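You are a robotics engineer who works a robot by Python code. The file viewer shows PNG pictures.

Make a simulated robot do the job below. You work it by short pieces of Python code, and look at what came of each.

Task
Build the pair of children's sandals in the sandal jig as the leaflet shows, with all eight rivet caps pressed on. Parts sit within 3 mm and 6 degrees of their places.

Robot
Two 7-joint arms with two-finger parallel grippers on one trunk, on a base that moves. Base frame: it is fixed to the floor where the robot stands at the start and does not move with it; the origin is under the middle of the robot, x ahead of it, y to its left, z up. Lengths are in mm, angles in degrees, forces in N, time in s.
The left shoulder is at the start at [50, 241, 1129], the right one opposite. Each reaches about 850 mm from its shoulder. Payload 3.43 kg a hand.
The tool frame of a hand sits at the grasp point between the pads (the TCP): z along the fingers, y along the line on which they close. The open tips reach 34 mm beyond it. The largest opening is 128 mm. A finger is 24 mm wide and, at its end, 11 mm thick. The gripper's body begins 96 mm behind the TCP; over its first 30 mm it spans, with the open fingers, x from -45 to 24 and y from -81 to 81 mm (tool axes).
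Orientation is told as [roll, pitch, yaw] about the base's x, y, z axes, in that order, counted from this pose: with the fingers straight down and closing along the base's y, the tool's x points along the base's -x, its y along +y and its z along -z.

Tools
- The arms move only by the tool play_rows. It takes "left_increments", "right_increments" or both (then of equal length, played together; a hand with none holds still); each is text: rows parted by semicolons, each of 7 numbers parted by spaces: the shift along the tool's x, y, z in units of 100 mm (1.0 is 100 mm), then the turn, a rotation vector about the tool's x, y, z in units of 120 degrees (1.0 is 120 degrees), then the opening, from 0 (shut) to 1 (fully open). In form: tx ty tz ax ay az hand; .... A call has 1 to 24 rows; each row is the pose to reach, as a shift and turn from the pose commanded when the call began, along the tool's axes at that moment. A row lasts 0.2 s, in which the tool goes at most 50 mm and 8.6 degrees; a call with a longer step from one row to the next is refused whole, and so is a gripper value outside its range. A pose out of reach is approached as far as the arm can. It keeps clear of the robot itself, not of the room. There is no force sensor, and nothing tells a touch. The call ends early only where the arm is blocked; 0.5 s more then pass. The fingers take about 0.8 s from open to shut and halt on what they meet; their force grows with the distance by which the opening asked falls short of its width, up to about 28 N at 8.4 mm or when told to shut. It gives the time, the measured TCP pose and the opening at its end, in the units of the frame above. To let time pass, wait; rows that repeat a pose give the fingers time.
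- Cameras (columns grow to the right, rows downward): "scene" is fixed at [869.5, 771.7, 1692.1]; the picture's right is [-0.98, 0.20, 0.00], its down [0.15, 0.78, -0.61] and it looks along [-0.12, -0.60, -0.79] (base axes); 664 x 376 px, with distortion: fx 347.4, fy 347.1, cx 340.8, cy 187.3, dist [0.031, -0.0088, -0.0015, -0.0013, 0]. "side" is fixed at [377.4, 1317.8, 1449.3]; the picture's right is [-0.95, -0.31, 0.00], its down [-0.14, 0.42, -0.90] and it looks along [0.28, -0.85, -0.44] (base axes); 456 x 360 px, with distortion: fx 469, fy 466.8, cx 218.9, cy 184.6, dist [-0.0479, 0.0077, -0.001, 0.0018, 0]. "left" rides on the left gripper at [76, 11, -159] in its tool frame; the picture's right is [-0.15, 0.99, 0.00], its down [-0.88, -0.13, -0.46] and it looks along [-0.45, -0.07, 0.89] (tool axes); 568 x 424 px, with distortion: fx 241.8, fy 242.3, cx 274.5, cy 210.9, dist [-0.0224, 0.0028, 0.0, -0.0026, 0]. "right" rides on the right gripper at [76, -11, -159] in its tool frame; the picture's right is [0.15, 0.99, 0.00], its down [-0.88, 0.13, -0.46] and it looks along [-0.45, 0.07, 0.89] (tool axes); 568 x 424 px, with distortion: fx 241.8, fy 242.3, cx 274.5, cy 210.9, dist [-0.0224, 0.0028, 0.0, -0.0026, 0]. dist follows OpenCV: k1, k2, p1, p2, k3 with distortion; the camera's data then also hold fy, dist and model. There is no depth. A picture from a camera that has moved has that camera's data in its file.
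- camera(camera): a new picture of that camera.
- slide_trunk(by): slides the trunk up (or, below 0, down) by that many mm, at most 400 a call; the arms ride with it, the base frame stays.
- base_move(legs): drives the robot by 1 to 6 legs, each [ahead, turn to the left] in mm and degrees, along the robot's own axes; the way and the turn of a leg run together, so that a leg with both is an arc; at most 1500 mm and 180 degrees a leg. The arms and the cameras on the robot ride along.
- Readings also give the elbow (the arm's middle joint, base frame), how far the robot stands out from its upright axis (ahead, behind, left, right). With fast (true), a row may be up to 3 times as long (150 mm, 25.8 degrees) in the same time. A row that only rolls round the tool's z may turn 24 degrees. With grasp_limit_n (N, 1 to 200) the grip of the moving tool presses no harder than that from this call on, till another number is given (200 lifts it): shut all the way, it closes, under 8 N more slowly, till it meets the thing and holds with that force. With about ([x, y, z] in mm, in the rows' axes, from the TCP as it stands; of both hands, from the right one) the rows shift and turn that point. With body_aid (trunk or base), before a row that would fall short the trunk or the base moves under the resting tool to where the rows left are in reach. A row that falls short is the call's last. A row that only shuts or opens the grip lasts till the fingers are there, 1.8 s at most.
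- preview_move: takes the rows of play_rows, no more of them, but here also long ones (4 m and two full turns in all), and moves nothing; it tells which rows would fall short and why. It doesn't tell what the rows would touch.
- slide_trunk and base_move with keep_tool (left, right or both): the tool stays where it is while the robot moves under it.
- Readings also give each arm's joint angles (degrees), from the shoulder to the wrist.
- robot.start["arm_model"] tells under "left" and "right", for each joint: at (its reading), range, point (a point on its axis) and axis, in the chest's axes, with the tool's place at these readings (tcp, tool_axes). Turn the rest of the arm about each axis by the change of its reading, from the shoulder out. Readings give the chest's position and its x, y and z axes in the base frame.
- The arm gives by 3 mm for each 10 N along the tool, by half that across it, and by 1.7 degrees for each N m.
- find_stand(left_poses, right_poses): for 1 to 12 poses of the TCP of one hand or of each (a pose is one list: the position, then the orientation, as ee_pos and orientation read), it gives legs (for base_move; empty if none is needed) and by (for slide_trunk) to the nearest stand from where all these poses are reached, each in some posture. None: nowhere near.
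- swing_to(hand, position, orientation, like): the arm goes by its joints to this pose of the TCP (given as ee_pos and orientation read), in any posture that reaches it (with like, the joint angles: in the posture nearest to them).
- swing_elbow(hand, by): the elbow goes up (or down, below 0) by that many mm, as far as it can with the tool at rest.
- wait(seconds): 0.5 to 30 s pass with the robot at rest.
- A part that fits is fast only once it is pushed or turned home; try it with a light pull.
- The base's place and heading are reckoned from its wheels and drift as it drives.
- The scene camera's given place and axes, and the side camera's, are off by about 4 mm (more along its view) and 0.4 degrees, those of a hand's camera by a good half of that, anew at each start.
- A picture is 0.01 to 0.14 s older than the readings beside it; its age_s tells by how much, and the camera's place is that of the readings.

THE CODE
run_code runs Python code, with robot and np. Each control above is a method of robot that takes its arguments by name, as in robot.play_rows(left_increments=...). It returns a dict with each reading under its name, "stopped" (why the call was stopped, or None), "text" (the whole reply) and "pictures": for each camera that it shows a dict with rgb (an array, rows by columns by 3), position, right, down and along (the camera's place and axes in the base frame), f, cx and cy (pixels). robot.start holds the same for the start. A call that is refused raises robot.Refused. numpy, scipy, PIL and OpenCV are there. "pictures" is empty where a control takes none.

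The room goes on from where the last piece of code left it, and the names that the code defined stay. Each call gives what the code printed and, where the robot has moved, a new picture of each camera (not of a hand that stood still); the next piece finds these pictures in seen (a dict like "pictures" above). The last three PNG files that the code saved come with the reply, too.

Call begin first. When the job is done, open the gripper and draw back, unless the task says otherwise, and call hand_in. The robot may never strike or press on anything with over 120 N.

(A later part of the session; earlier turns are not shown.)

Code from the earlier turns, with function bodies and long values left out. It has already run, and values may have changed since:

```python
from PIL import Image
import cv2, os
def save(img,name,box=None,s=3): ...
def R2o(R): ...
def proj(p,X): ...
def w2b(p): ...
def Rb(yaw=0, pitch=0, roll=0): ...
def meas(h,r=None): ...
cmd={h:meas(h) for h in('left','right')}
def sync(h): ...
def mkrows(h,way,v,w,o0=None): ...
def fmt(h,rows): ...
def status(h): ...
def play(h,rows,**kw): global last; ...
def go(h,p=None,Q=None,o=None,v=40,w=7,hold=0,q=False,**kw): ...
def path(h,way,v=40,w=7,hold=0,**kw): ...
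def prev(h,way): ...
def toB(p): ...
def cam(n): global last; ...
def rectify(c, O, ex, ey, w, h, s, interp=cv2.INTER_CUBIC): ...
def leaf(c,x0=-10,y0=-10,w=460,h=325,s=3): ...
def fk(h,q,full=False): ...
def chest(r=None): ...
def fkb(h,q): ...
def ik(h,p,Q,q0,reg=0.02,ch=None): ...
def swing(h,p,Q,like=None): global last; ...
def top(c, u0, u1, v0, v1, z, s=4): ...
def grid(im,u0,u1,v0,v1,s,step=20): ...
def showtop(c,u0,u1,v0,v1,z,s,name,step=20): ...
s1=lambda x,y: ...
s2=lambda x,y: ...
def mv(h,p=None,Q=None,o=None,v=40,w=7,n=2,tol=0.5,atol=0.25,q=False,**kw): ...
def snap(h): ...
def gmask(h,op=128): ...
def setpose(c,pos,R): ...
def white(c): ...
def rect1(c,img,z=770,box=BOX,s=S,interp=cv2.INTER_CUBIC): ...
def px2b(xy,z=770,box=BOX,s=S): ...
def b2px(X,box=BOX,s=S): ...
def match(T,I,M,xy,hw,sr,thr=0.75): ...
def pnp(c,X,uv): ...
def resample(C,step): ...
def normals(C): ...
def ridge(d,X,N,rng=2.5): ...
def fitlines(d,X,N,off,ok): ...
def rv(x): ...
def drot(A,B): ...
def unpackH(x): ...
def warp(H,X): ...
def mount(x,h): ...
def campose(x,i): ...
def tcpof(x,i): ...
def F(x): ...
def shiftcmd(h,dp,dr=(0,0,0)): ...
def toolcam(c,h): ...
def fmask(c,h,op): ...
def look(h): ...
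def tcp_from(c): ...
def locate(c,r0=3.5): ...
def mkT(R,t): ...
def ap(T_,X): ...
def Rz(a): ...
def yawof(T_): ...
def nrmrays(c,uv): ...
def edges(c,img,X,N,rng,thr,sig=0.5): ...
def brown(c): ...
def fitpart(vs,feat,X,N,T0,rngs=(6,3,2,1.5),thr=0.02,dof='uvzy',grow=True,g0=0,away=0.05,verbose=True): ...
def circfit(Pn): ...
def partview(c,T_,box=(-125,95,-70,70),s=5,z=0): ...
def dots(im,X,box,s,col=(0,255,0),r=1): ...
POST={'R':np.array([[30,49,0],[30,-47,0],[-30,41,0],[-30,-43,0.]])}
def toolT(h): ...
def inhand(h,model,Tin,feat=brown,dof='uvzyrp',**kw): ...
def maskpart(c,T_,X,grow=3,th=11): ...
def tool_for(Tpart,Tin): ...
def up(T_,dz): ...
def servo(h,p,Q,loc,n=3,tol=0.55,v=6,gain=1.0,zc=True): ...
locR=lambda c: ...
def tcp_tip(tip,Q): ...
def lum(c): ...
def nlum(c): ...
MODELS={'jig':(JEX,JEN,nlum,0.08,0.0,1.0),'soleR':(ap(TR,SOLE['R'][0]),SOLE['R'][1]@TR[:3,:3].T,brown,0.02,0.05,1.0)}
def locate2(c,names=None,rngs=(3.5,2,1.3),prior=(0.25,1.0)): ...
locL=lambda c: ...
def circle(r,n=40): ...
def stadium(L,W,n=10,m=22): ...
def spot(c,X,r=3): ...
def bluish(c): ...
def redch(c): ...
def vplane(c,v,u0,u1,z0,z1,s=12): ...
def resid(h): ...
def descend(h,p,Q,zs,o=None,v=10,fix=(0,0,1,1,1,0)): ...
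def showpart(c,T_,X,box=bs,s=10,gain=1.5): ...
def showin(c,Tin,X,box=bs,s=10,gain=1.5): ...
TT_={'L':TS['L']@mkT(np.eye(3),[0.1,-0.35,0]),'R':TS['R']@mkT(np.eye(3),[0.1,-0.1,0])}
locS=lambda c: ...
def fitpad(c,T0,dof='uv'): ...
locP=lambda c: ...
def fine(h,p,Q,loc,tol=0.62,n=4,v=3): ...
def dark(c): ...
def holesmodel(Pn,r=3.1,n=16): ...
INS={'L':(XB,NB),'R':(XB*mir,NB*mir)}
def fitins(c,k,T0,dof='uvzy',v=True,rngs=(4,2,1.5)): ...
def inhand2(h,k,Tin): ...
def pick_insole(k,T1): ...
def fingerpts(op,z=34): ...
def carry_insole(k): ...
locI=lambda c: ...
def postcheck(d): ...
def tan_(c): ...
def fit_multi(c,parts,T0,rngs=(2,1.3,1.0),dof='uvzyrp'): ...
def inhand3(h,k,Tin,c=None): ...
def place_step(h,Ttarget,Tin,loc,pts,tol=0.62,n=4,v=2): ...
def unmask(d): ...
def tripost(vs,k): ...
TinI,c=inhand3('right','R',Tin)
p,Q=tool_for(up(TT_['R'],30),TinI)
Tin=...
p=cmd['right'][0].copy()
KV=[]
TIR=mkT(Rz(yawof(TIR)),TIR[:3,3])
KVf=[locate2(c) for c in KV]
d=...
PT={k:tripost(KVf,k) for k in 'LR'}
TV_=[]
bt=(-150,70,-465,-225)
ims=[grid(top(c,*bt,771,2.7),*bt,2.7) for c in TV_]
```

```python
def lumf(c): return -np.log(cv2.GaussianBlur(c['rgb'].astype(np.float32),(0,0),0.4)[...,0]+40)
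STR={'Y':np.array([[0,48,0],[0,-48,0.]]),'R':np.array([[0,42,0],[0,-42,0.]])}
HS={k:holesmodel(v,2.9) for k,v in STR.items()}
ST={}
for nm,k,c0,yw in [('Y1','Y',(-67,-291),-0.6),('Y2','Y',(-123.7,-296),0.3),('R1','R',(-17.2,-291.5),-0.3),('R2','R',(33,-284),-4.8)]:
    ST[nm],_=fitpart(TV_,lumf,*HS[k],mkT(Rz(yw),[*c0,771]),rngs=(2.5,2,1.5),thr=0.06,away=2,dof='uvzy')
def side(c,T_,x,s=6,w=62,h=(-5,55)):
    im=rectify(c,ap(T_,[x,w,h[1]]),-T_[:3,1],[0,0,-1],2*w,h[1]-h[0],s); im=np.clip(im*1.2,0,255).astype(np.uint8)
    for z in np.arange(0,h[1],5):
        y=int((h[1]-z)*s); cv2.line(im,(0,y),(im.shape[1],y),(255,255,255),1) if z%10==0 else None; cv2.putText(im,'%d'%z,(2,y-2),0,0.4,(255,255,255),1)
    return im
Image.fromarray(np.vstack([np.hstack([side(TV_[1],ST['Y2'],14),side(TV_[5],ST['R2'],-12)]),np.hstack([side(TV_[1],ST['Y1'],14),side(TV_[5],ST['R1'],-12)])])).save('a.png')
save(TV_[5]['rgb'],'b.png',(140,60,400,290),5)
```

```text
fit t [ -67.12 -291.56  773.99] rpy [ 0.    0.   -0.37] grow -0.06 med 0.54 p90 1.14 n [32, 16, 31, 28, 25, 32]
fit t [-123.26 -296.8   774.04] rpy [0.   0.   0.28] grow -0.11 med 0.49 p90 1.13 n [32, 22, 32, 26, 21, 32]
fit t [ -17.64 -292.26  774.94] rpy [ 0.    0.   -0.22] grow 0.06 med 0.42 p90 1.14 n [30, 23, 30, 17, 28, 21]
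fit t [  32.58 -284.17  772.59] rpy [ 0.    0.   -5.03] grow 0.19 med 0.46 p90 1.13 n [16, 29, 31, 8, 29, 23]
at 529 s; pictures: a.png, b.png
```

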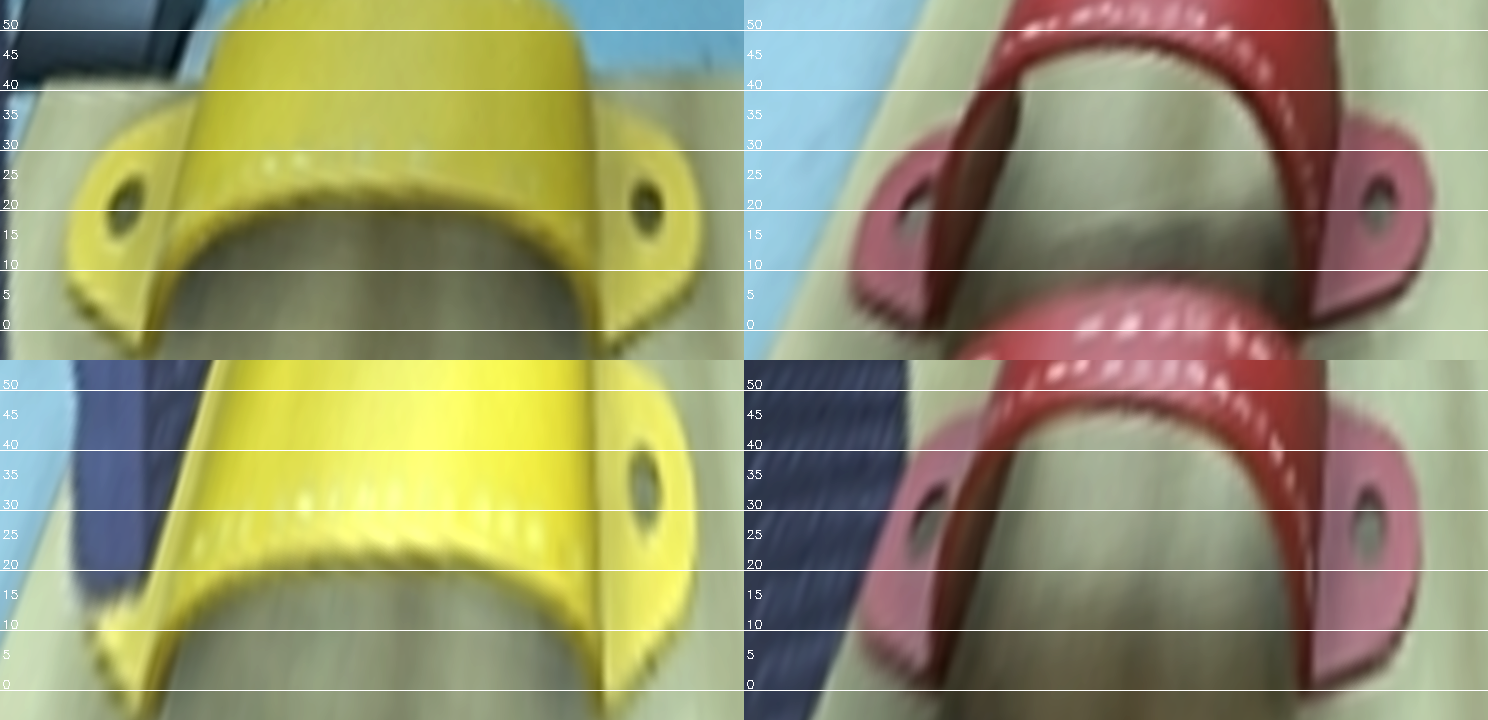

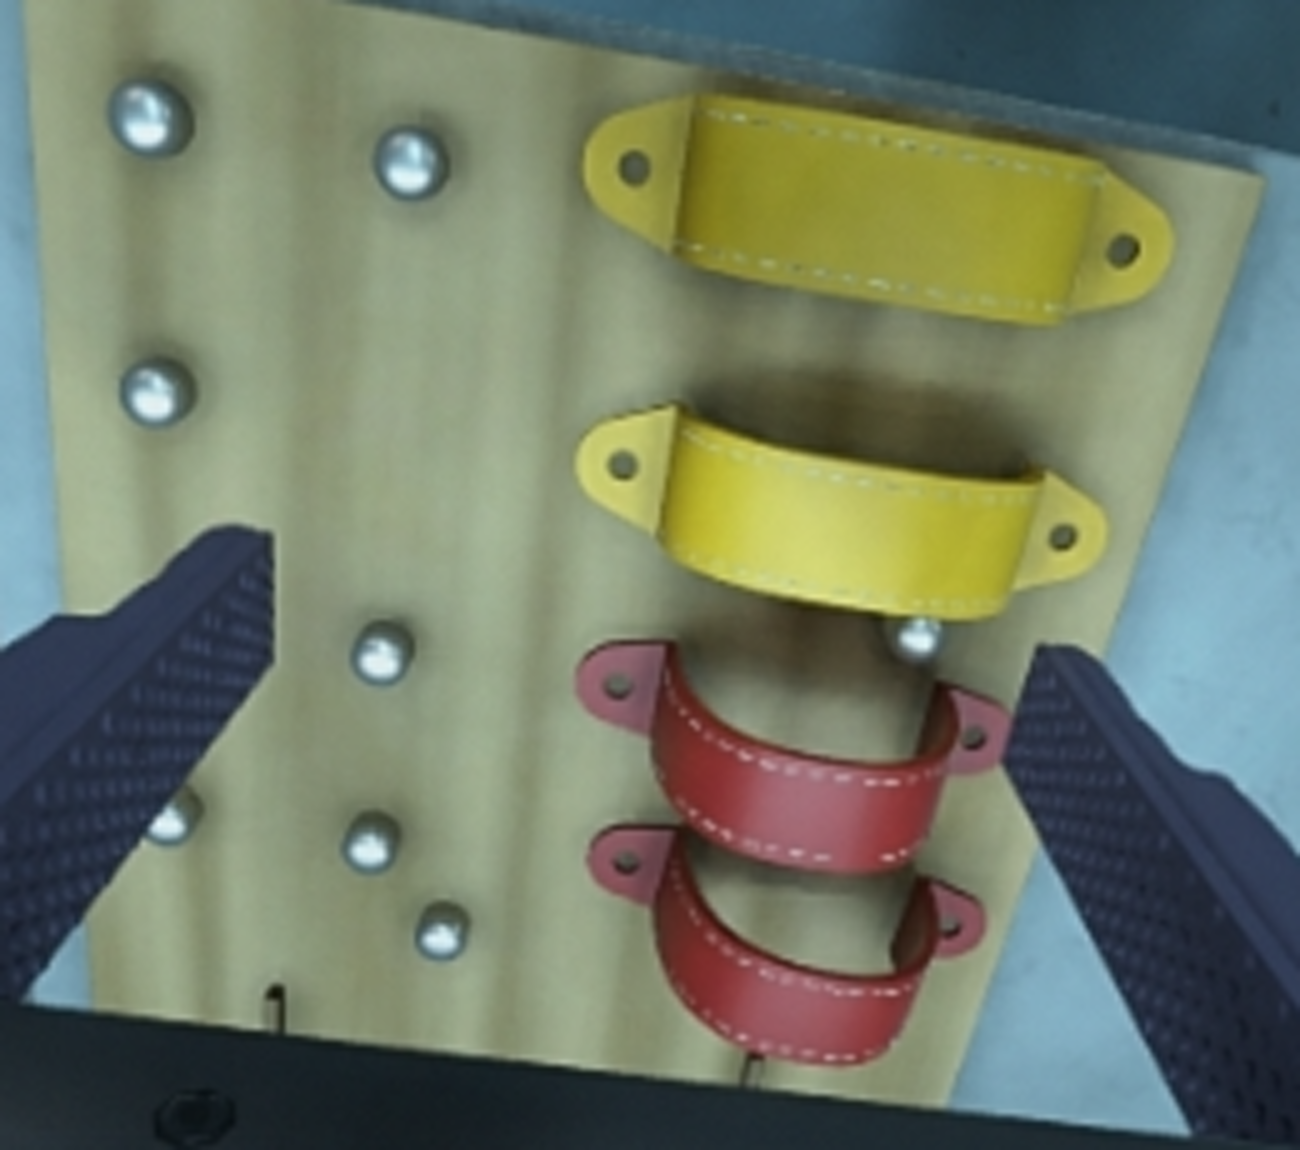

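```python
def fitholes(c,k,T0,dof='uvzy',rngs=(3,2,1.5),v=True): return fitpart([c],lumf,*HS[k],T0,rngs=rngs,thr=0.05,away=2,dof=dof,grow=False,verbose=v)[0]
def showstrap(c,T_,k,s=8,gain=1.1): 
    b=(-25,25,-65,65); return dots(np.clip(partview(c,T_,b,s)*gain,0,255).astype(np.uint8),HS[k][0],b,s,(0,255,255),0.8)
T1=ST['Y2'].copy(); T1[2,3]=771.3; Qg=Rb(yawof(T1)-90)
go('right',[-90,-300,875],Rb(-45),q=True)
go('right',[T1[0,3],T1[1,3],865],Qg,o=44/128,q=True)
descend('right',[T1[0,3],T1[1,3],822],Qg,[36,30,24,19,15])
c=look('right'); Ta=fitholes(c,'Y',T1); T1=fitholes(c,'Y',T1,'uvy'); a=showstrap(c,T1,'Y')
Qg=Rb(yawof(T1)-90); pg=np.r_[T1[:2,3]+[-0.4,0],822]
go('right',pg,Qg,v=5,hold=2)
c=look('right'); Ta=fitholes(c,'Y',T1); T1=fitholes(c,'Y',T1,'uvy'); b=showstrap(c,T1,'Y')
Image.fromarray(np.vstack([a,b])).save('a.png')
```

```text
reading offset [-0.51 -0.75 -0.4  -0.3  -0.    0.1 ]
fit t [-123.55 -297.58  771.72] rpy [0.   0.   0.21] grow 0.00 med 0.08 p90 0.14 n [32]
fit t [-123.54 -297.73  771.3 ] rpy [0.   0.   0.21] grow 0.00 med 0.06 p90 0.18 n [32]
right pos [-124.11 -299.29  822.1 ] err [-0.18 -1.56  0.1 ] rpy [ -0.1   0.3 -89.7] angerr [0.3  0.1  0.09] open 43.7 t 537.3
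fit t [-123.69 -297.73  772.14] rpy [0.   0.   0.14] grow 0.00 med 0.07 p90 0.16 n [32]
fit t [-123.65 -298.06  771.3 ] rpy [0.   0.   0.14] grow 0.00 med 0.09 p90 0.30 n [32]
at 537 s; pictures: scene, right, side, a.png
```

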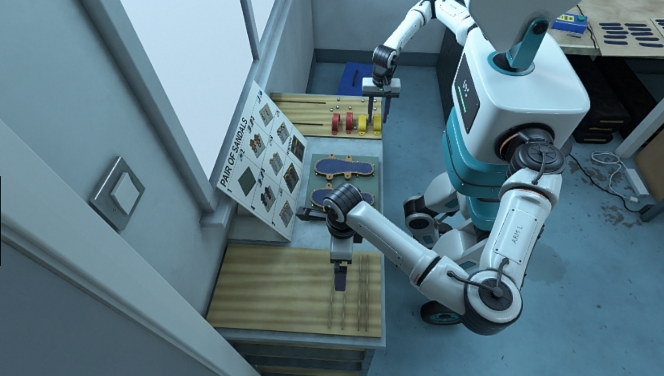

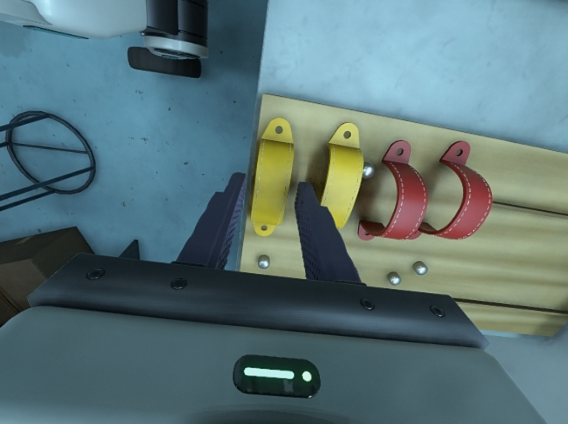

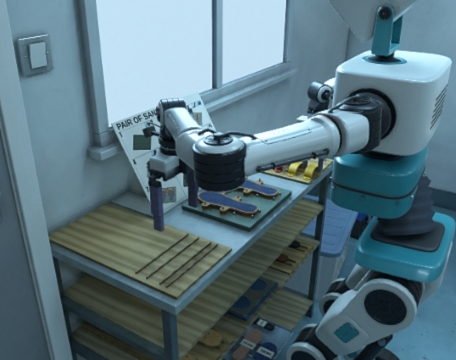

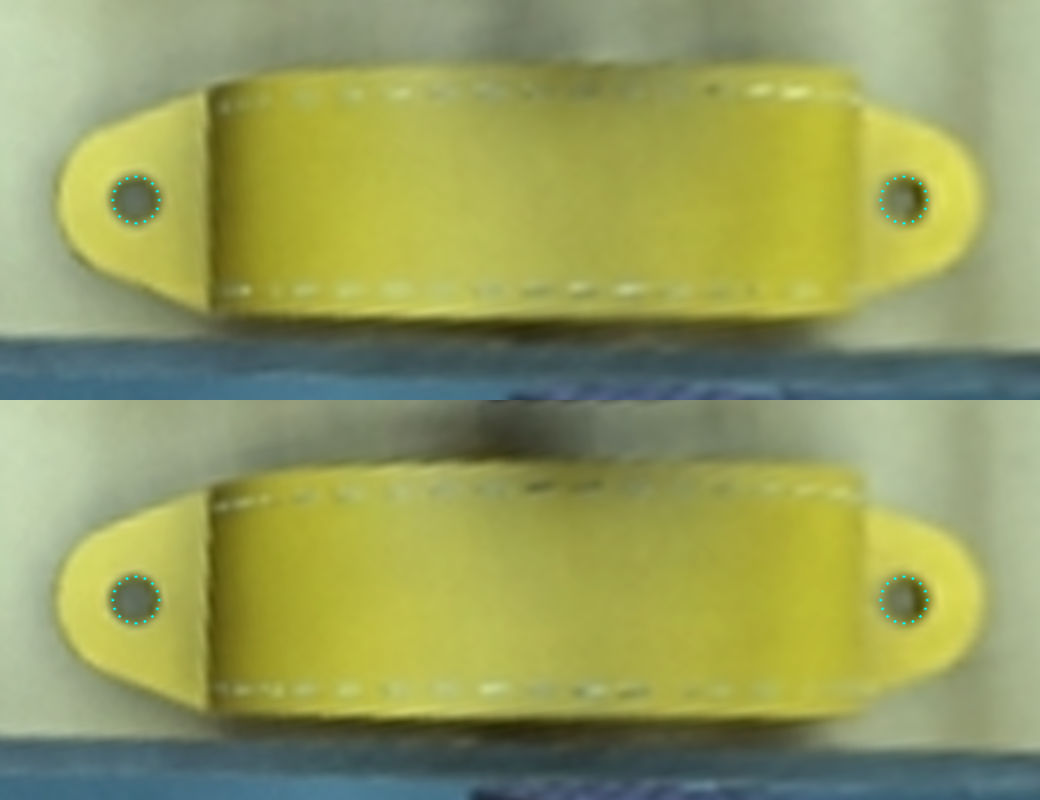

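```python
def inhandS(k,Tin,c=None,dof='uvzy'):
    c=c or look('right'); Tt=mkT(*tcp_from(c)[::-1]); Tv,e=fit_multi(c,[(*HS[k],lumf,0.05,1.0)],Tt@Tin,rngs=(2.5,1.5,1.0),dof=dof); Ti=np.linalg.inv(Tt)@Tv
    print('open',c['open'],'in hand',Ti[:3,3],'yaw %.2f'%yawof(Tv),e); return Ti,c
Tin=np.linalg.inv(toolT('right'))@Ta
go('right',o=0,hold=3); Tin,c0=inhandS('Y',Tin)
for dz,v_ in [(3,3),(10,4),(4,8),(14,10)]:
    go('right',pg+[0,0,dz],v=v_,hold=1,q=True); Tin2,c=inhandS('Y',Tin)
Image.fromarray(np.vstack([showstrap(toolcam(c_,'right'),Tin,'Y') for c_ in(c0,c)])).save('a.png')
```

```text
right pos [-124.19 -299.41  822.3 ] err [-0.25 -1.68  0.3 ] rpy [ -0.1   0.3 -89.7] angerr [0.3  0.1  0.09] open 27.3 t 538.7
open 27.3 in hand [ 0.05  0.38 50.03] yaw 0.08 (0.07, [32])
open 27.3 in hand [ 0.08  0.41 50.2 ] yaw 0.08 (0.141, [32])
open 27.3 in hand [ 0.12  0.39 50.  ] yaw 0.08 (0.178, [32])
open 27.3 in hand [ 0.05  0.39 50.38] yaw 0.07 (0.17, [32])
open 27.3 in hand [ 0.14  0.37 49.92] yaw 0.09 (0.085, [32])
at 541 s; pictures: scene, right, side, a.png
```

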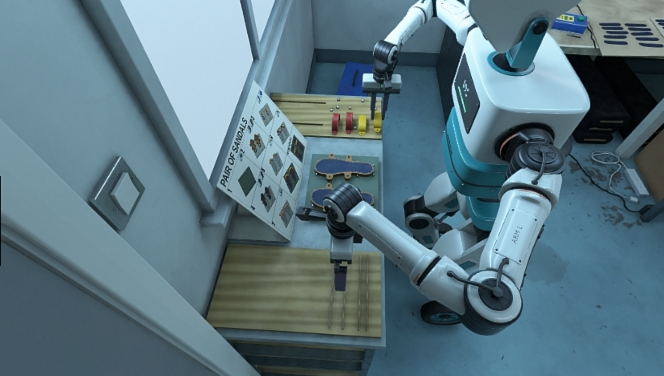

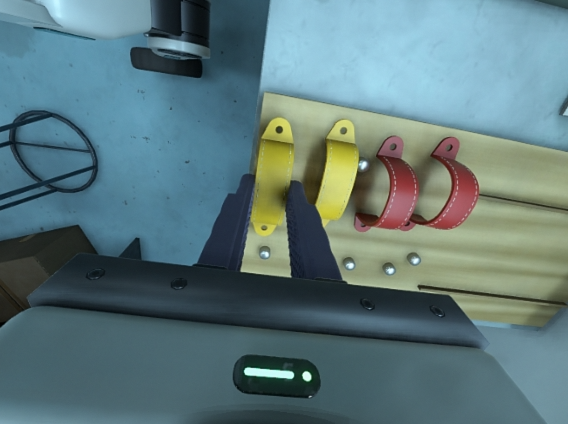

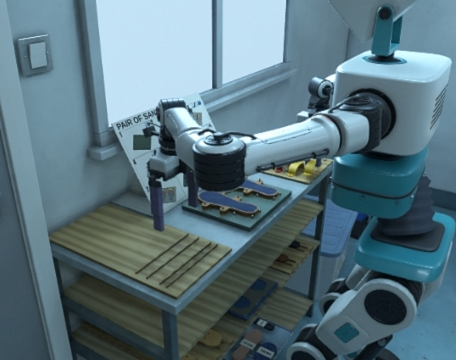

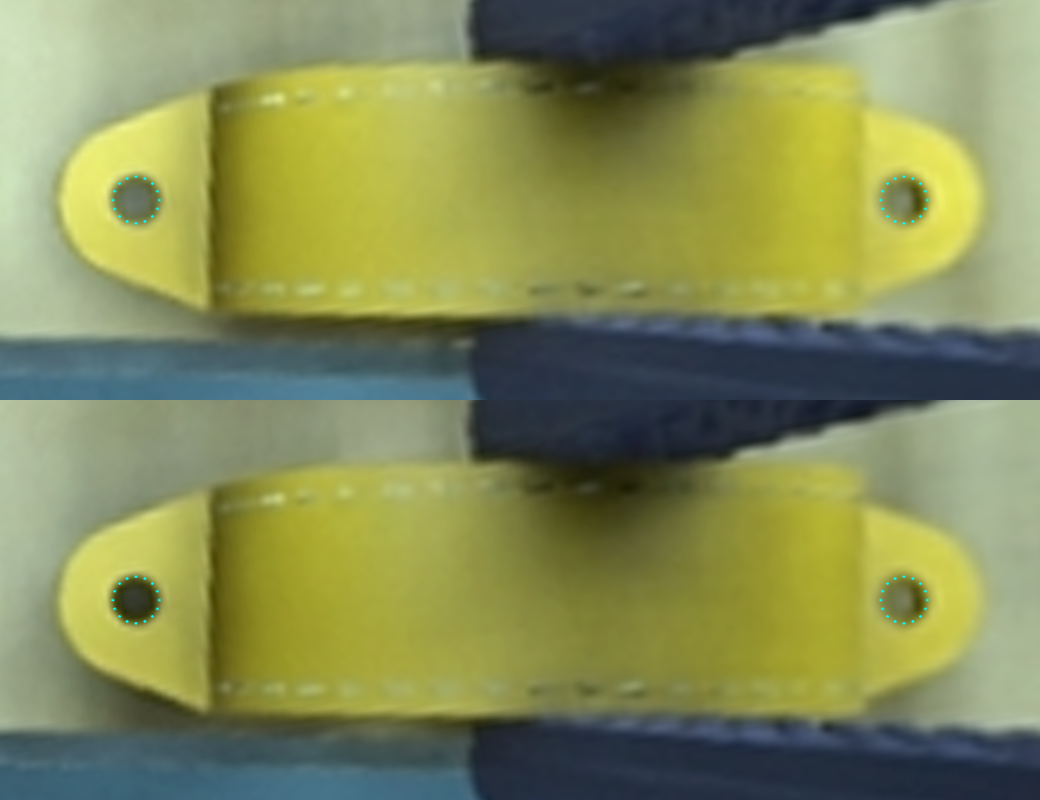

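```python
def strapbody(k):
    w,L,a,h={'Y':(14.5,58.5,39,28),'R':(12.5,52,33,52)}[k]
    pts=[[x_,y_,z_] for x_ in(-w,w) for y_ in(-L,L) for z_ in(-3,0)]
    pts+=[[x_,a*np.cos(t),h*np.sin(t)**0.7] for x_ in(-w,w) for t in np.linspace(0.01,np.pi-0.01,15)]
    return np.array(pts)
def maskhull(c,Xs,grow=3):
    m=np.zeros_like(c['M'])
    for X in Xs:
        if ((X-c['position'])@c['along']).min()>20: cv2.fillConvexPoly(m,cv2.convexHull(proj(c,X).round().astype(np.int32)),255)
    m=cv2.dilate(m,np.ones((2*grow+1,2*grow+1),np.uint8)); return dict(c,M=np.where(m>0,0,c['M']).astype(np.uint8))
PLACED=[]
def straptarget(side,k):
    i=0 if k=='Y' else 2; a,b=PT[side][i],PT[side][i+1]
    if a[1]<b[1]: a,b=b,a
    dv=a-b; return mkT(Rz(np.degrees(np.arctan2(-dv[0],dv[1]))),[*((a+b)/2)[:2],796.4])
def put_strap(side,k,TinS,dzs=(18,14,12,10.5,9,7.5,6)):
    Tg=straptarget(side,k); loc=lambda c: locate2(maskhull(c,[ap(toolT('right')@TinS,strapbody(k))]+PLACED))
    p,Q=tool_for(up(Tg,25),TinS); d=servo('right',p,Q,loc,n=2,v=8,gain=0.8); ims=[]
    for dz in dzs:
        d,e=place_step('right',up(Tg,dz),TinS,loc,STR[k],n=4 if dz>10 else 1)
        ims.append(showstrap(toolcam(d,'right'),TinS,k,5))
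        if e[2]>1.8: print('held up'); break
    Image.fromarray(np.vstack(ims[-5:])).save('a.png'); return Tg,loc
TinS=Tin.copy(); TinS[:3,3]=[0.08,0.39,50.05]
go('right',[pg[0]+20,pg[1],878],v=8,q=True)
go('right',[-80,-170,878],v=15,q=True); Tin2,c=inhandS('Y',TinS)
Tg=straptarget('L','Y'); p,Q=tool_for(up(Tg,30),TinS); print(p,R2o(Q))
go('right',[p[0],p[1],878],Q,v=18,q=True); Tin2,c=inhandS('Y',TinS)
assert np.abs(ap(Tin2,STR['Y'])-ap(TinS,STR['Y']))[:,:2].max()<0.6
Tg,locY=put_strap('L','Y',TinS)
```

```text
open 27.3 in hand [ 0.04  0.3  50.15] yaw -0.01 (0.253, [32])
[ 35.58  75.18 876.45] [  0.     0.   -90.28]
open 27.3 in hand [-0.03  0.36 50.19] yaw -0.42 (0.346, [32])
  z 871.4 err [-0.46 -0.87  1.47] [0.09 0.12 0.04] (0.127, [24, 100, 28])
  z 871.4 err [-0.55  0.31  0.55] [0.09 0.04 0.03] (0.122, [23, 99, 27])
  z 814.4 err [-0.54  0.02  0.24] worst 0.65 [0.19 0.04 0.13] (0.123, [23, 99, 23])
  z 810.4 err [ 0.21 -0.04  0.16] worst 0.33 [ 0.11 -0.    0.15] (0.095, [23, 100, 21])
  z 808.4 err [-0.23 -0.21  0.58] worst 0.37 [0.12 0.02 0.09] (0.113, [23, 99, 22])
  z 806.9 err [-0.27 -0.01  0.67] worst 0.40 [0.03 0.05 0.15] (0.097, [23, 99, 15])
  z 805.4 err [-1.39  0.45  0.27] worst 1.50 [0.15 0.13 0.05] (0.129, [23, 99, 14])
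  z 803.9 err [-1.35  0.34  1.29] worst 1.44 [ 0.09  0.17 -0.06] (0.118, [23, 99, 14])
  z 802.4 err [-0.82  0.55  1.56] worst 1.00 [0.11 0.21 0.02] (0.149, [23, 99, 14])
at 555 s; pictures: scene, right, side, a.png
```

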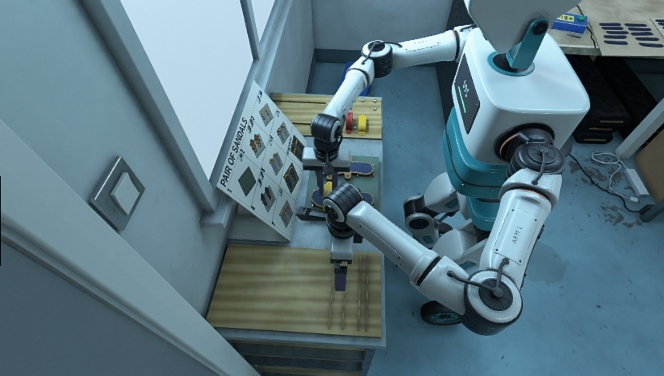

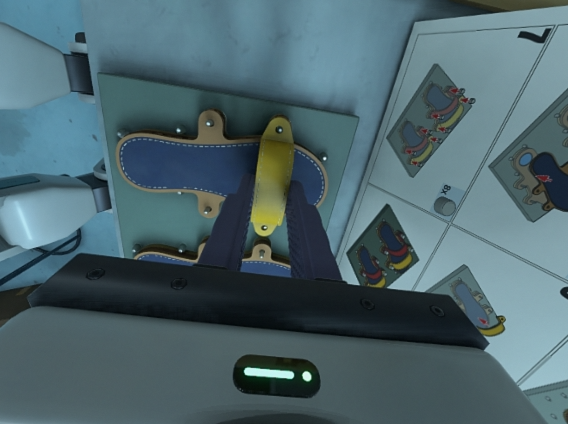

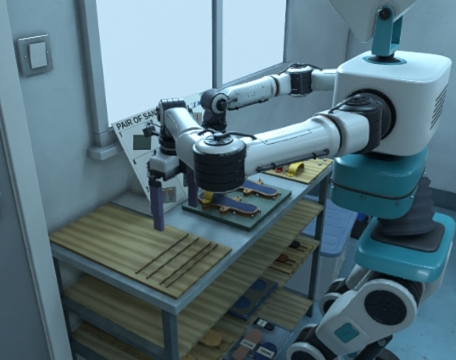

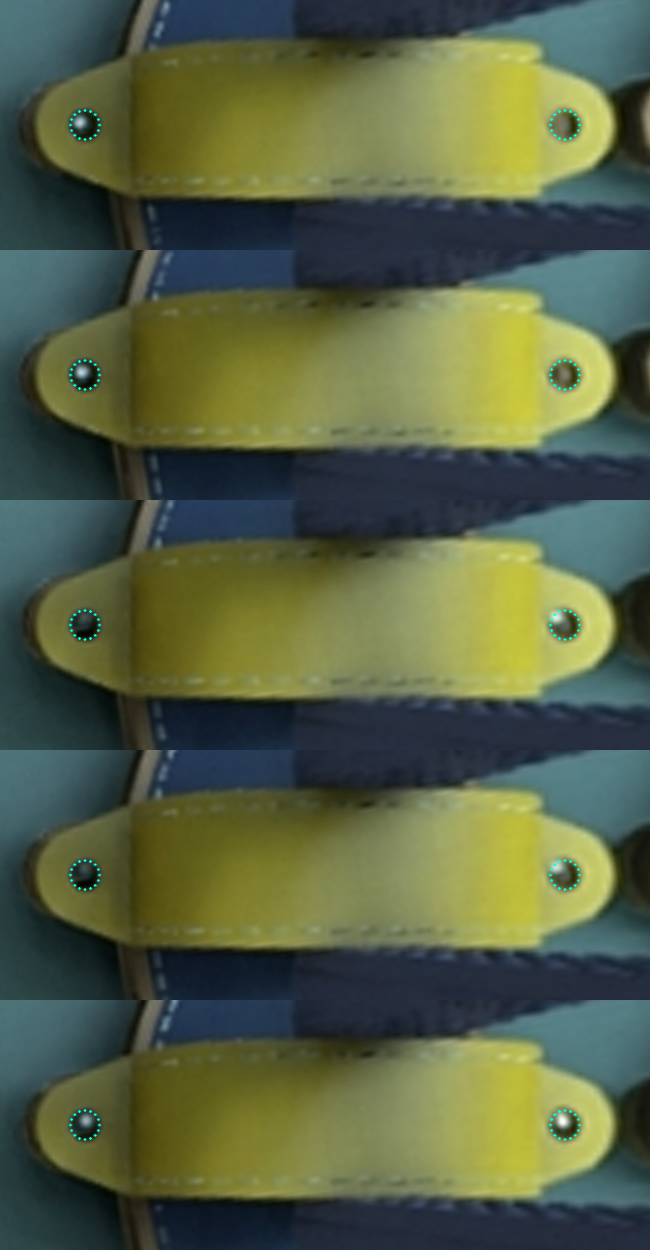

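```python
shiftcmd('right',[-0.6,0,0]); ims=[]
for dz in [6,4,2,0.3,-1.2]:
    d,e=place_step('right',up(Tg,dz),TinS,locY,STR['Y'],n=2 if dz>1 else 1,tol=0.75); ims.append(showstrap(toolcam(d,'right'),TinS,'Y',5))
Image.fromarray(np.vstack(ims)).save('a.png')
```

```text
z 802.4 err [-0.55  0.81 -0.14] worst 0.98 [ 0.11  0.08 -0.  ] (0.101, [23, 99, 11])
  z 802.4 err [-0.58  0.86 -0.15] worst 1.06 [0.13 0.09 0.04] (0.113, [23, 99, 12])
  z 800.4 err [-0.54  0.82  0.54] worst 1.01 [0.1  0.13 0.05] (0.098, [23, 99, 10])
  z 800.4 err [-0.54  0.83  0.36] worst 1.00 [0.1  0.13 0.03] (0.104, [23, 99, 10])
  z 798.4 err [-0.55 -0.12  0.26] worst 0.60 [0.08 0.1  0.04] (0.098, [23, 99, 8])
  z 796.7 err [-0.55 -0.29  0.74] worst 0.67 [-0.01  0.09 -0.07] (0.086, [23, 99, 3])
  z 795.2 err [-0.5  -0.41  1.17] worst 0.72 [-0.05  0.09 -0.11] (0.066, [23, 99])
at 559 s; pictures: scene, right, side, a.png
```

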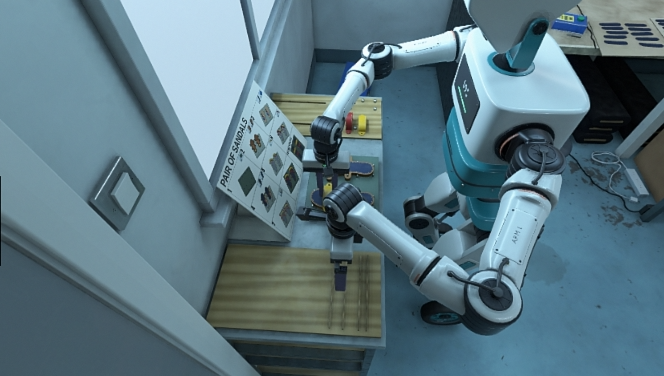

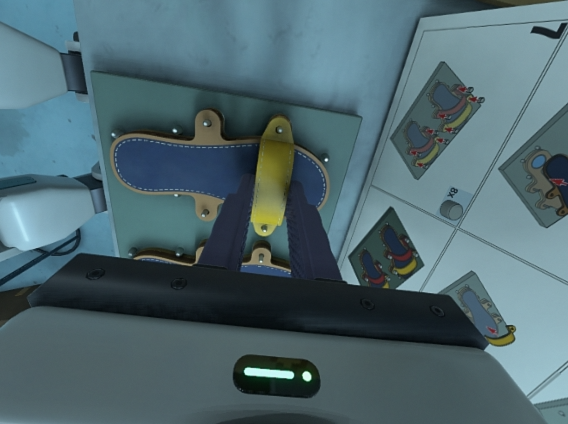

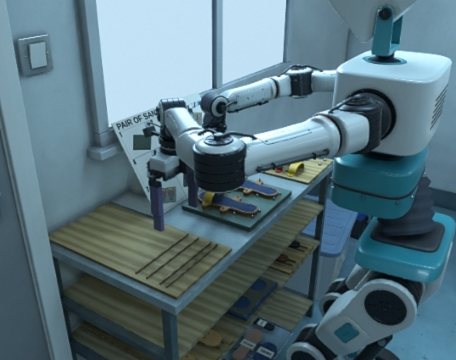

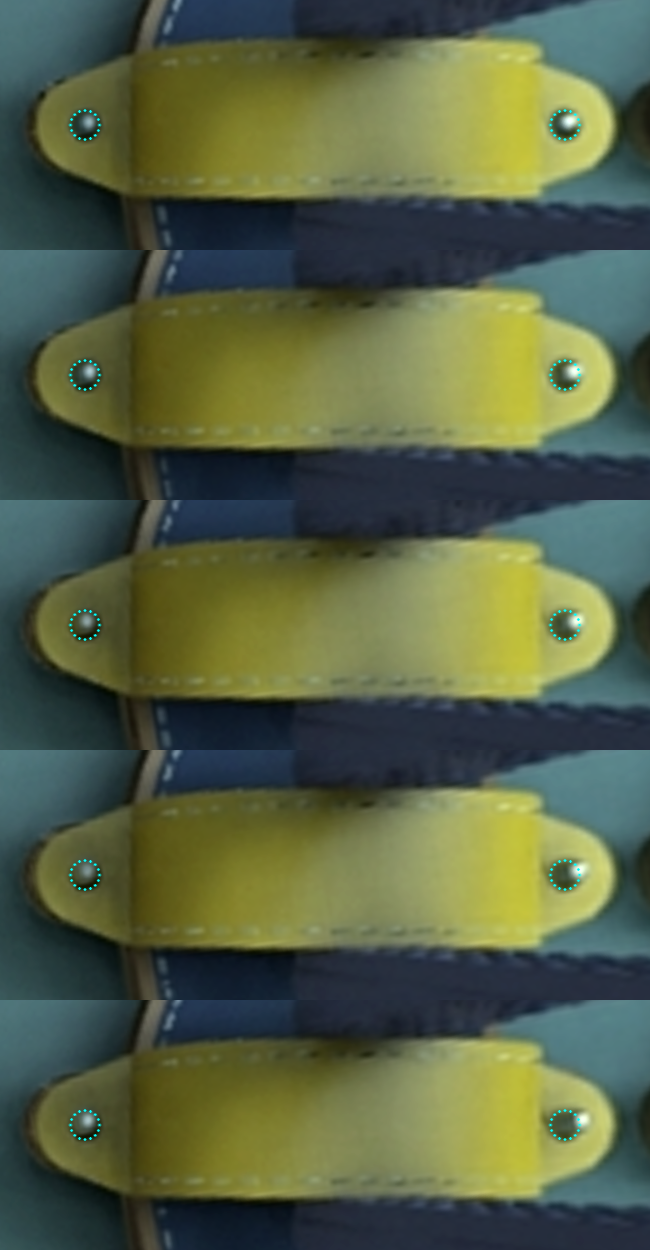

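```python
def release_strap(side,k,op):
    p=cmd['right'][0].copy(); go('right',p+[0,0,1],o=op/128,hold=3,q=True); go('right',p+[0,0,8],v=4,q=True)
    c=look('right'); d=locate2(maskhull(c,PLACED+[ap(straptarget(side,k),strapbody(k))])); d['M']=c['M']
    Tv=fitholes(d,k,straptarget(side,k),'uvy',(2,1.5)); print('target',straptarget(side,k)[:3,3])
    PLACED.append(ap(straptarget(side,k),strapbody(k))); go('right',[p[0],p[1],p[2]+34],v=8,q=True); return d
release_strap('L','Y',42)
def pick_strap(nm,k,zg,op,zsafe):
    T1=ST[nm].copy(); T1[2,3]=771.6; Qg=Rb(yawof(T1)-90)
    go('right',[cmd['right'][0][0],cmd['right'][0][1],zsafe],q=True)
    go('right',[T1[0,3],T1[1,3],zsafe],Qg,o=op/128,q=True)
    descend('right',[T1[0,3],T1[1,3],zg],Qg,[36,30,24,19,15])
    c=look('right'); T1=fitholes(c,k,T1,'uvy' if k=='Y' else 'uv',(4,2,1.5)); a=showstrap(c,T1,k)
    Qg=Rb(yawof(T1)-90); pg=np.r_[T1[:2,3]+[-0.4,0],zg]
    go('right',pg,Qg,v=5,hold=2)
    c=look('right'); T1=fitholes(c,k,T1,'uvzy' if k=='Y' else 'uv'); b=showstrap(c,T1,k)
    return pg,T1,[a,b]
pg,Ta,ims=pick_strap('Y1','Y',822,38,885)
Tin=np.linalg.inv(toolT('right'))@Ta
go('right',o=0,hold=3); Tin,c0=inhandS('Y',Tin)
for dz,v_ in [(3,3),(12,5)]:
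    go('right',pg+[0,0,dz],v=v_,hold=1,q=True); Tin2,c=inhandS('Y',Tin)
Image.fromarray(np.vstack([ims[1]]+[showstrap(toolcam(c_,'right'),Tin,'Y') for c_ in(c0,c)])).save('a.png')
```

```text
fit t [ 35.19  75.46 796.4 ] rpy [ 0.    0.   -0.23] grow 0.00 med 0.12 p90 0.55 n [29]
target [ 35.97  75.26 796.4 ]
reading offset [ 0.65  0.22 -0.86  0.1   0.2   0.17]
fit t [ -67.4  -292.36  771.6 ] rpy [ 0.    0.   -0.84] grow 0.00 med 0.08 p90 0.17 n [32]
right pos [ -68.22 -291.66  821.5 ] err [-0.42  0.7  -0.5 ] rpy [  0.3   0.2 -90.7] angerr [ 0.2  -0.3   0.14] open 38.3 t 569.6
fit t [ -67.03 -293.19  772.12] rpy [ 0.    0.   -0.84] grow 0.00 med 0.08 p90 0.18 n [32]
right pos [ -68.22 -291.66  821.7 ] err [-0.42  0.7  -0.3 ] rpy [  0.3   0.2 -90.7] angerr [ 0.2  -0.3   0.14] open 27.2 t 571.0
open 27.2 in hand [-0.8   0.03 49.82] yaw -0.85 (0.041, [32])
open 27.2 in hand [-0.77  0.03 49.96] yaw -0.82 (0.106, [32])
open 27.2 in hand [-0.66  0.01 49.66] yaw -0.81 (0.097, [32])
at 573 s; pictures: scene, right, side, a.png
```

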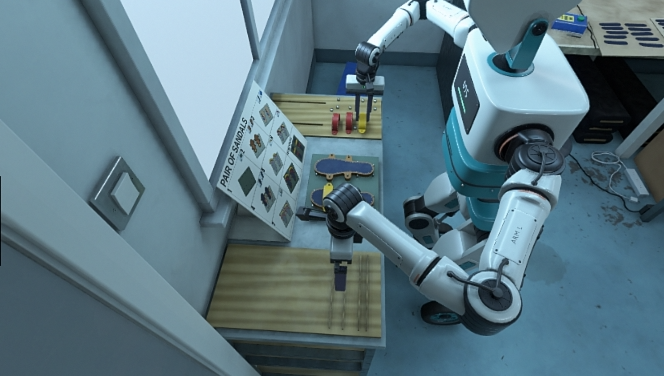

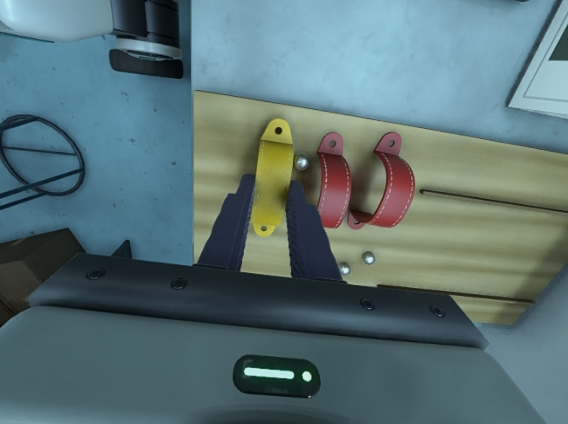

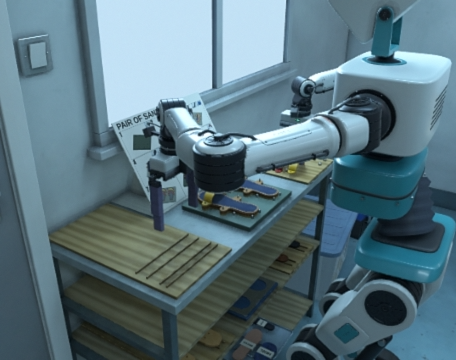

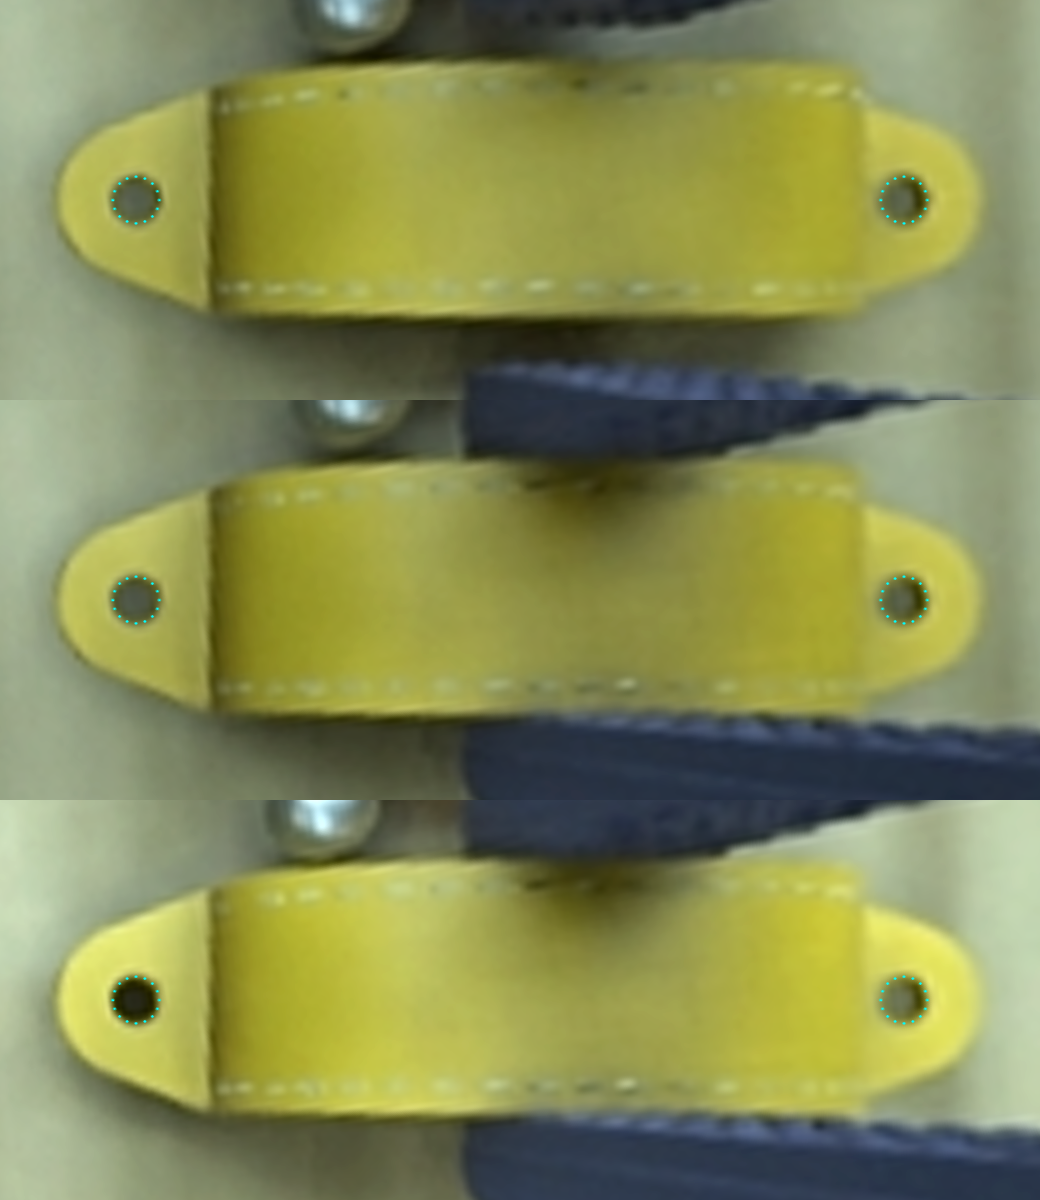

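```python
def place_step(h,Ttarget,Tin,loc,pts,tol=0.62,n=4,v=2):
    p,Q=tool_for(Ttarget,Tin)
    for i in range(n):
        go(h,p,Q,v=v,hold=1,q=True); c=look(h); d=loc(c); pt,Qt=tcp_from(d)
        E=ap(mkT(Qt,pt)@Tin,pts)-ap(Ttarget,pts); e=E.mean(0); a=drot(Qt,Q)
        print('  z %.1f err'%Ttarget[2,3],e,'worst %.2f'%np.linalg.norm(E[:,:2],axis=1).max(),a,d['rms'])
        if (np.abs(e[:2]).max()<tol and abs(a[2])<0.32) or i==n-1: break
        s=np.where(np.abs(e[:2])>=tol,np.sign(e[:2])*np.maximum(0.5,np.abs(e[:2])-0.5),0); shiftcmd(h,[*s,0],[0,0,np.sign(a[2])*max(0.2,abs(a[2])-0.25) if abs(a[2])>=0.32 else 0])
    d['M0']=c['M']; return d,e
def put_strap(side,k,TinS,dzs=(18,14,12,10.5,9,7.5,6,4,2,0.3,-1.2)):
    Tg=straptarget(side,k); loc=lambda c: locate2(maskhull(c,[ap(toolT('right')@TinS,strapbody(k))]+PLACED))
    p,Q=tool_for(up(Tg,25),TinS); d=servo('right',p,Q,loc,n=2,v=8,gain=0.8); ims=[]; ok=True
    for dz in dzs:
        d,e=place_step('right',up(Tg,dz),TinS,loc,STR[k],n=4 if dz>10 else (2 if dz>1 else 1),tol=0.62 if dz>10 else 0.75)
        ims.append(showstrap(toolcam(d,'right'),TinS,k,5))
        if e[2]>2.0 and dz>0: print('held up'); ok=False; break
    Image.fromarray(np.vstack(ims[::-1][::2][:5][::-1])).save('a.png'); return Tg,loc,ok
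TinS=Tin.copy(); TinS[:3,3]=[-0.77,0.03,49.85]
go('right',[pg[0]-6,pg[1],878],v=8,q=True)
go('right',[-75,-170,878],v=15,q=True); Tin2,c=inhandS('Y',TinS)
Tg=straptarget('R','Y'); p,Q=tool_for(up(Tg,30),TinS); print(p,R2o(Q))
go('right',[p[0],p[1],878],Q,v=18,q=True); Tin2,c=inhandS('Y',TinS)
assert np.abs(ap(Tin2,STR['Y'])-ap(TinS,STR['Y']))[:,:2].max()<0.6
Tg,locY,ok=put_strap('R','Y',TinS)
```

```text
open 27.2 in hand [ 0.54  0.39 49.18] yaw -0.10 (0.22, [22])
[ 35.82 -57.25 876.25] [  0.    0.  -90.8]
open 27.2 in hand [ 0.78 -0.57 48.25] yaw -0.97 (0.167, [22])
Traceback (most recent call last):
  File "code83", line 24, in <module>
    assert np.abs(ap(Tin2,STR['Y'])-ap(TinS,STR['Y']))[:,:2].max()<0.6
           ^^^^^^^^^^^^^^^^^^^^^^^^^^^^^^^^^^^^^^^^^^^^^^^^^^^^^^^^^^^
AssertionError
at 579 s; pictures: scene, right, side
```

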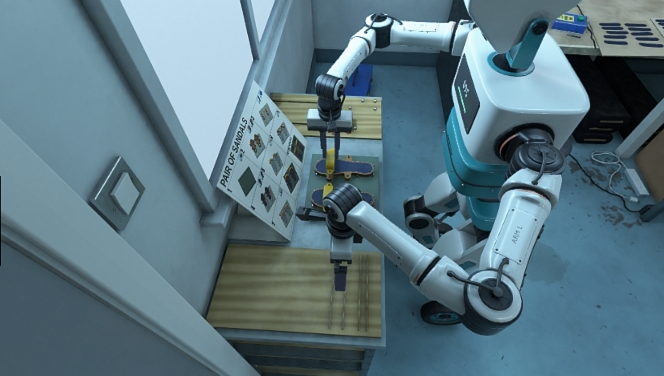

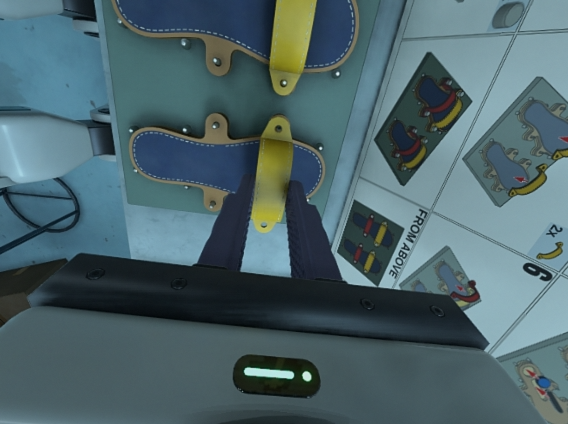

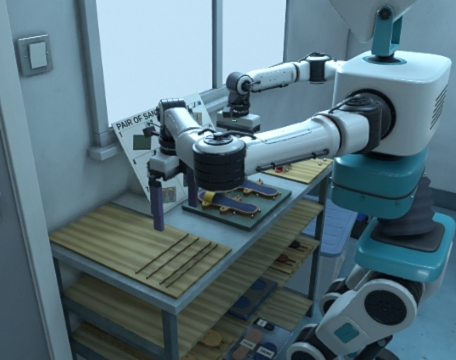

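```python
c=look('right')
Image.fromarray(np.vstack([showstrap(toolcam(c_,'right'),TinS,'Y',10) for c_ in(c0,c)])).save('a.png')
```

```text
at 579 s; pictures: a.png
```

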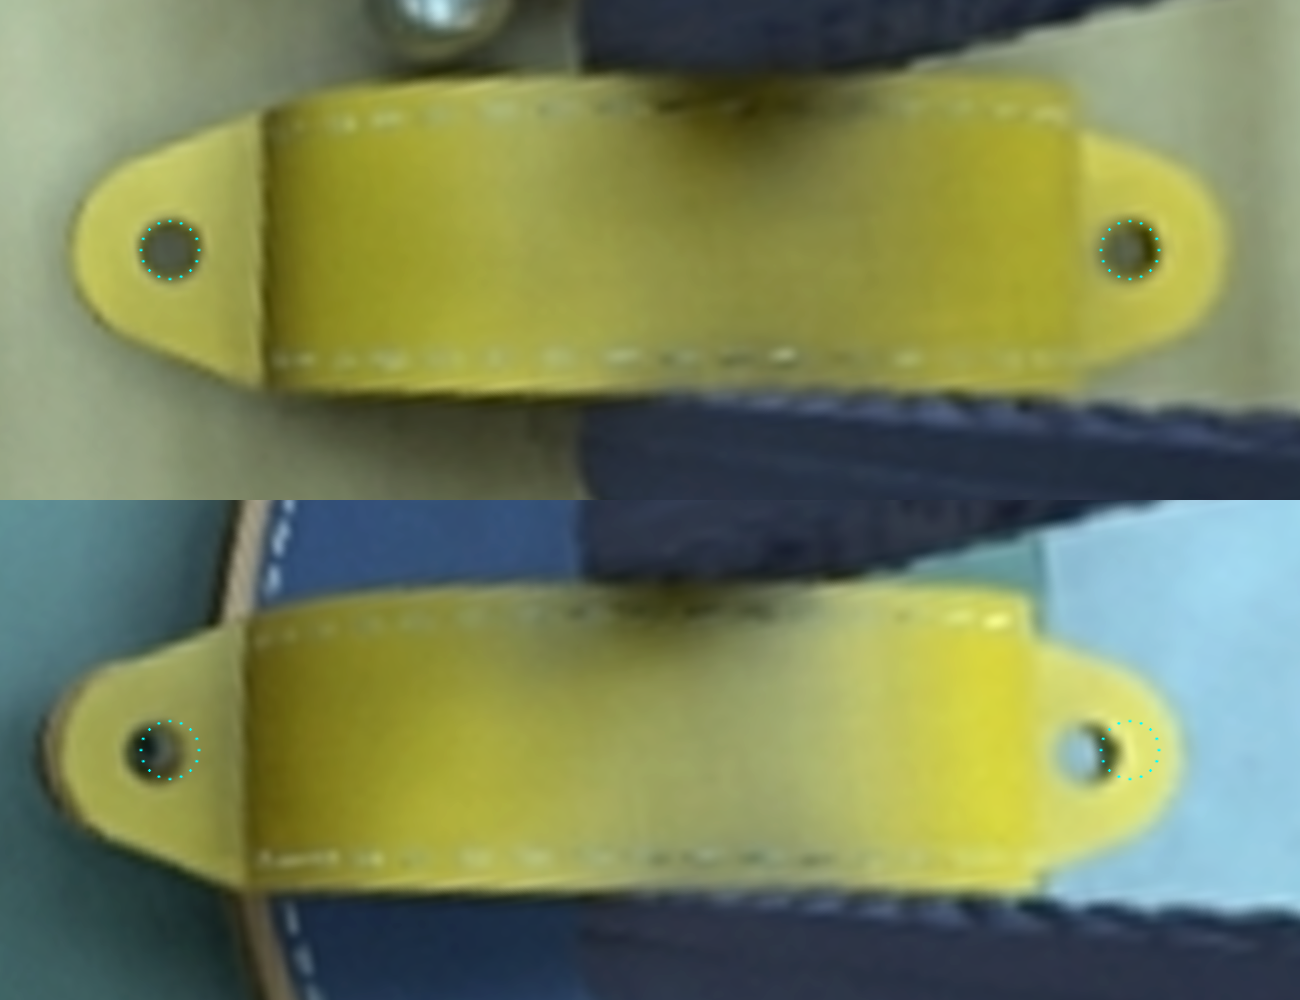

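```python
Tq=TinS.copy(); Tq[:3,3]=[-0.4,0.1,56.4]
Tq,c=inhandS('Y',Tq,c); TinS=Tq.copy()
Tg,locY,ok=put_strap('R','Y',TinS,dzs=(18,14,12,10.5,9,7.5,6,4,2,0.3))
```

```text
open 27.2 in hand [-0.35 -0.16 56.42] yaw -0.83 (0.129, [32])
  z 877.8 err [-0.97  0.04  0.62] [0.02 0.07 0.07] (0.082, [64, 64, 99])
  z 877.8 err [-0.07  0.07  0.61] [0.   0.07 0.09] (0.087, [64, 64, 101])
  z 814.4 err [0.03 0.19 0.09] worst 0.22 [0.01 0.   0.09] (0.078, [63, 65, 100])
  z 810.4 err [-0.15 -0.    0.03] worst 0.22 [0.   0.02 0.08] (0.076, [62, 63, 100])
  z 808.4 err [-0.03 -0.02  0.64] worst 0.09 [0.03 0.05 0.08] (0.079, [63, 63, 100])
  z 806.9 err [-0.01 -0.04  0.73] worst 0.08 [0.03 0.04 0.07] (0.072, [63, 63, 100])
  z 805.4 err [-0.03  0.08  0.52] worst 0.13 [0.02 0.02 0.08] (0.068, [62, 63, 100])
  z 803.9 err [0.05 0.06 0.73] worst 0.14 [0.03 0.05 0.09] (0.069, [62, 63, 100])
  z 802.4 err [ 0.03 -0.4   0.79] worst 0.41 [0.03 0.04 0.08] (0.067, [63, 62, 100])
  z 800.4 err [ 0.08 -0.35  0.25] worst 0.38 [0.03 0.02 0.08] (0.07, [62, 61, 100])
  z 798.4 err [ 0.07 -0.45  0.04] worst 0.47 [ 0.02 -0.    0.07] (0.06, [61, 61, 100])
  z 796.7 err [ 0.15 -0.43  0.23] worst 0.48 [0.03 0.   0.08] (0.063, [61, 61, 100])
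at 586 s; pictures: scene, right, side, a.png
```

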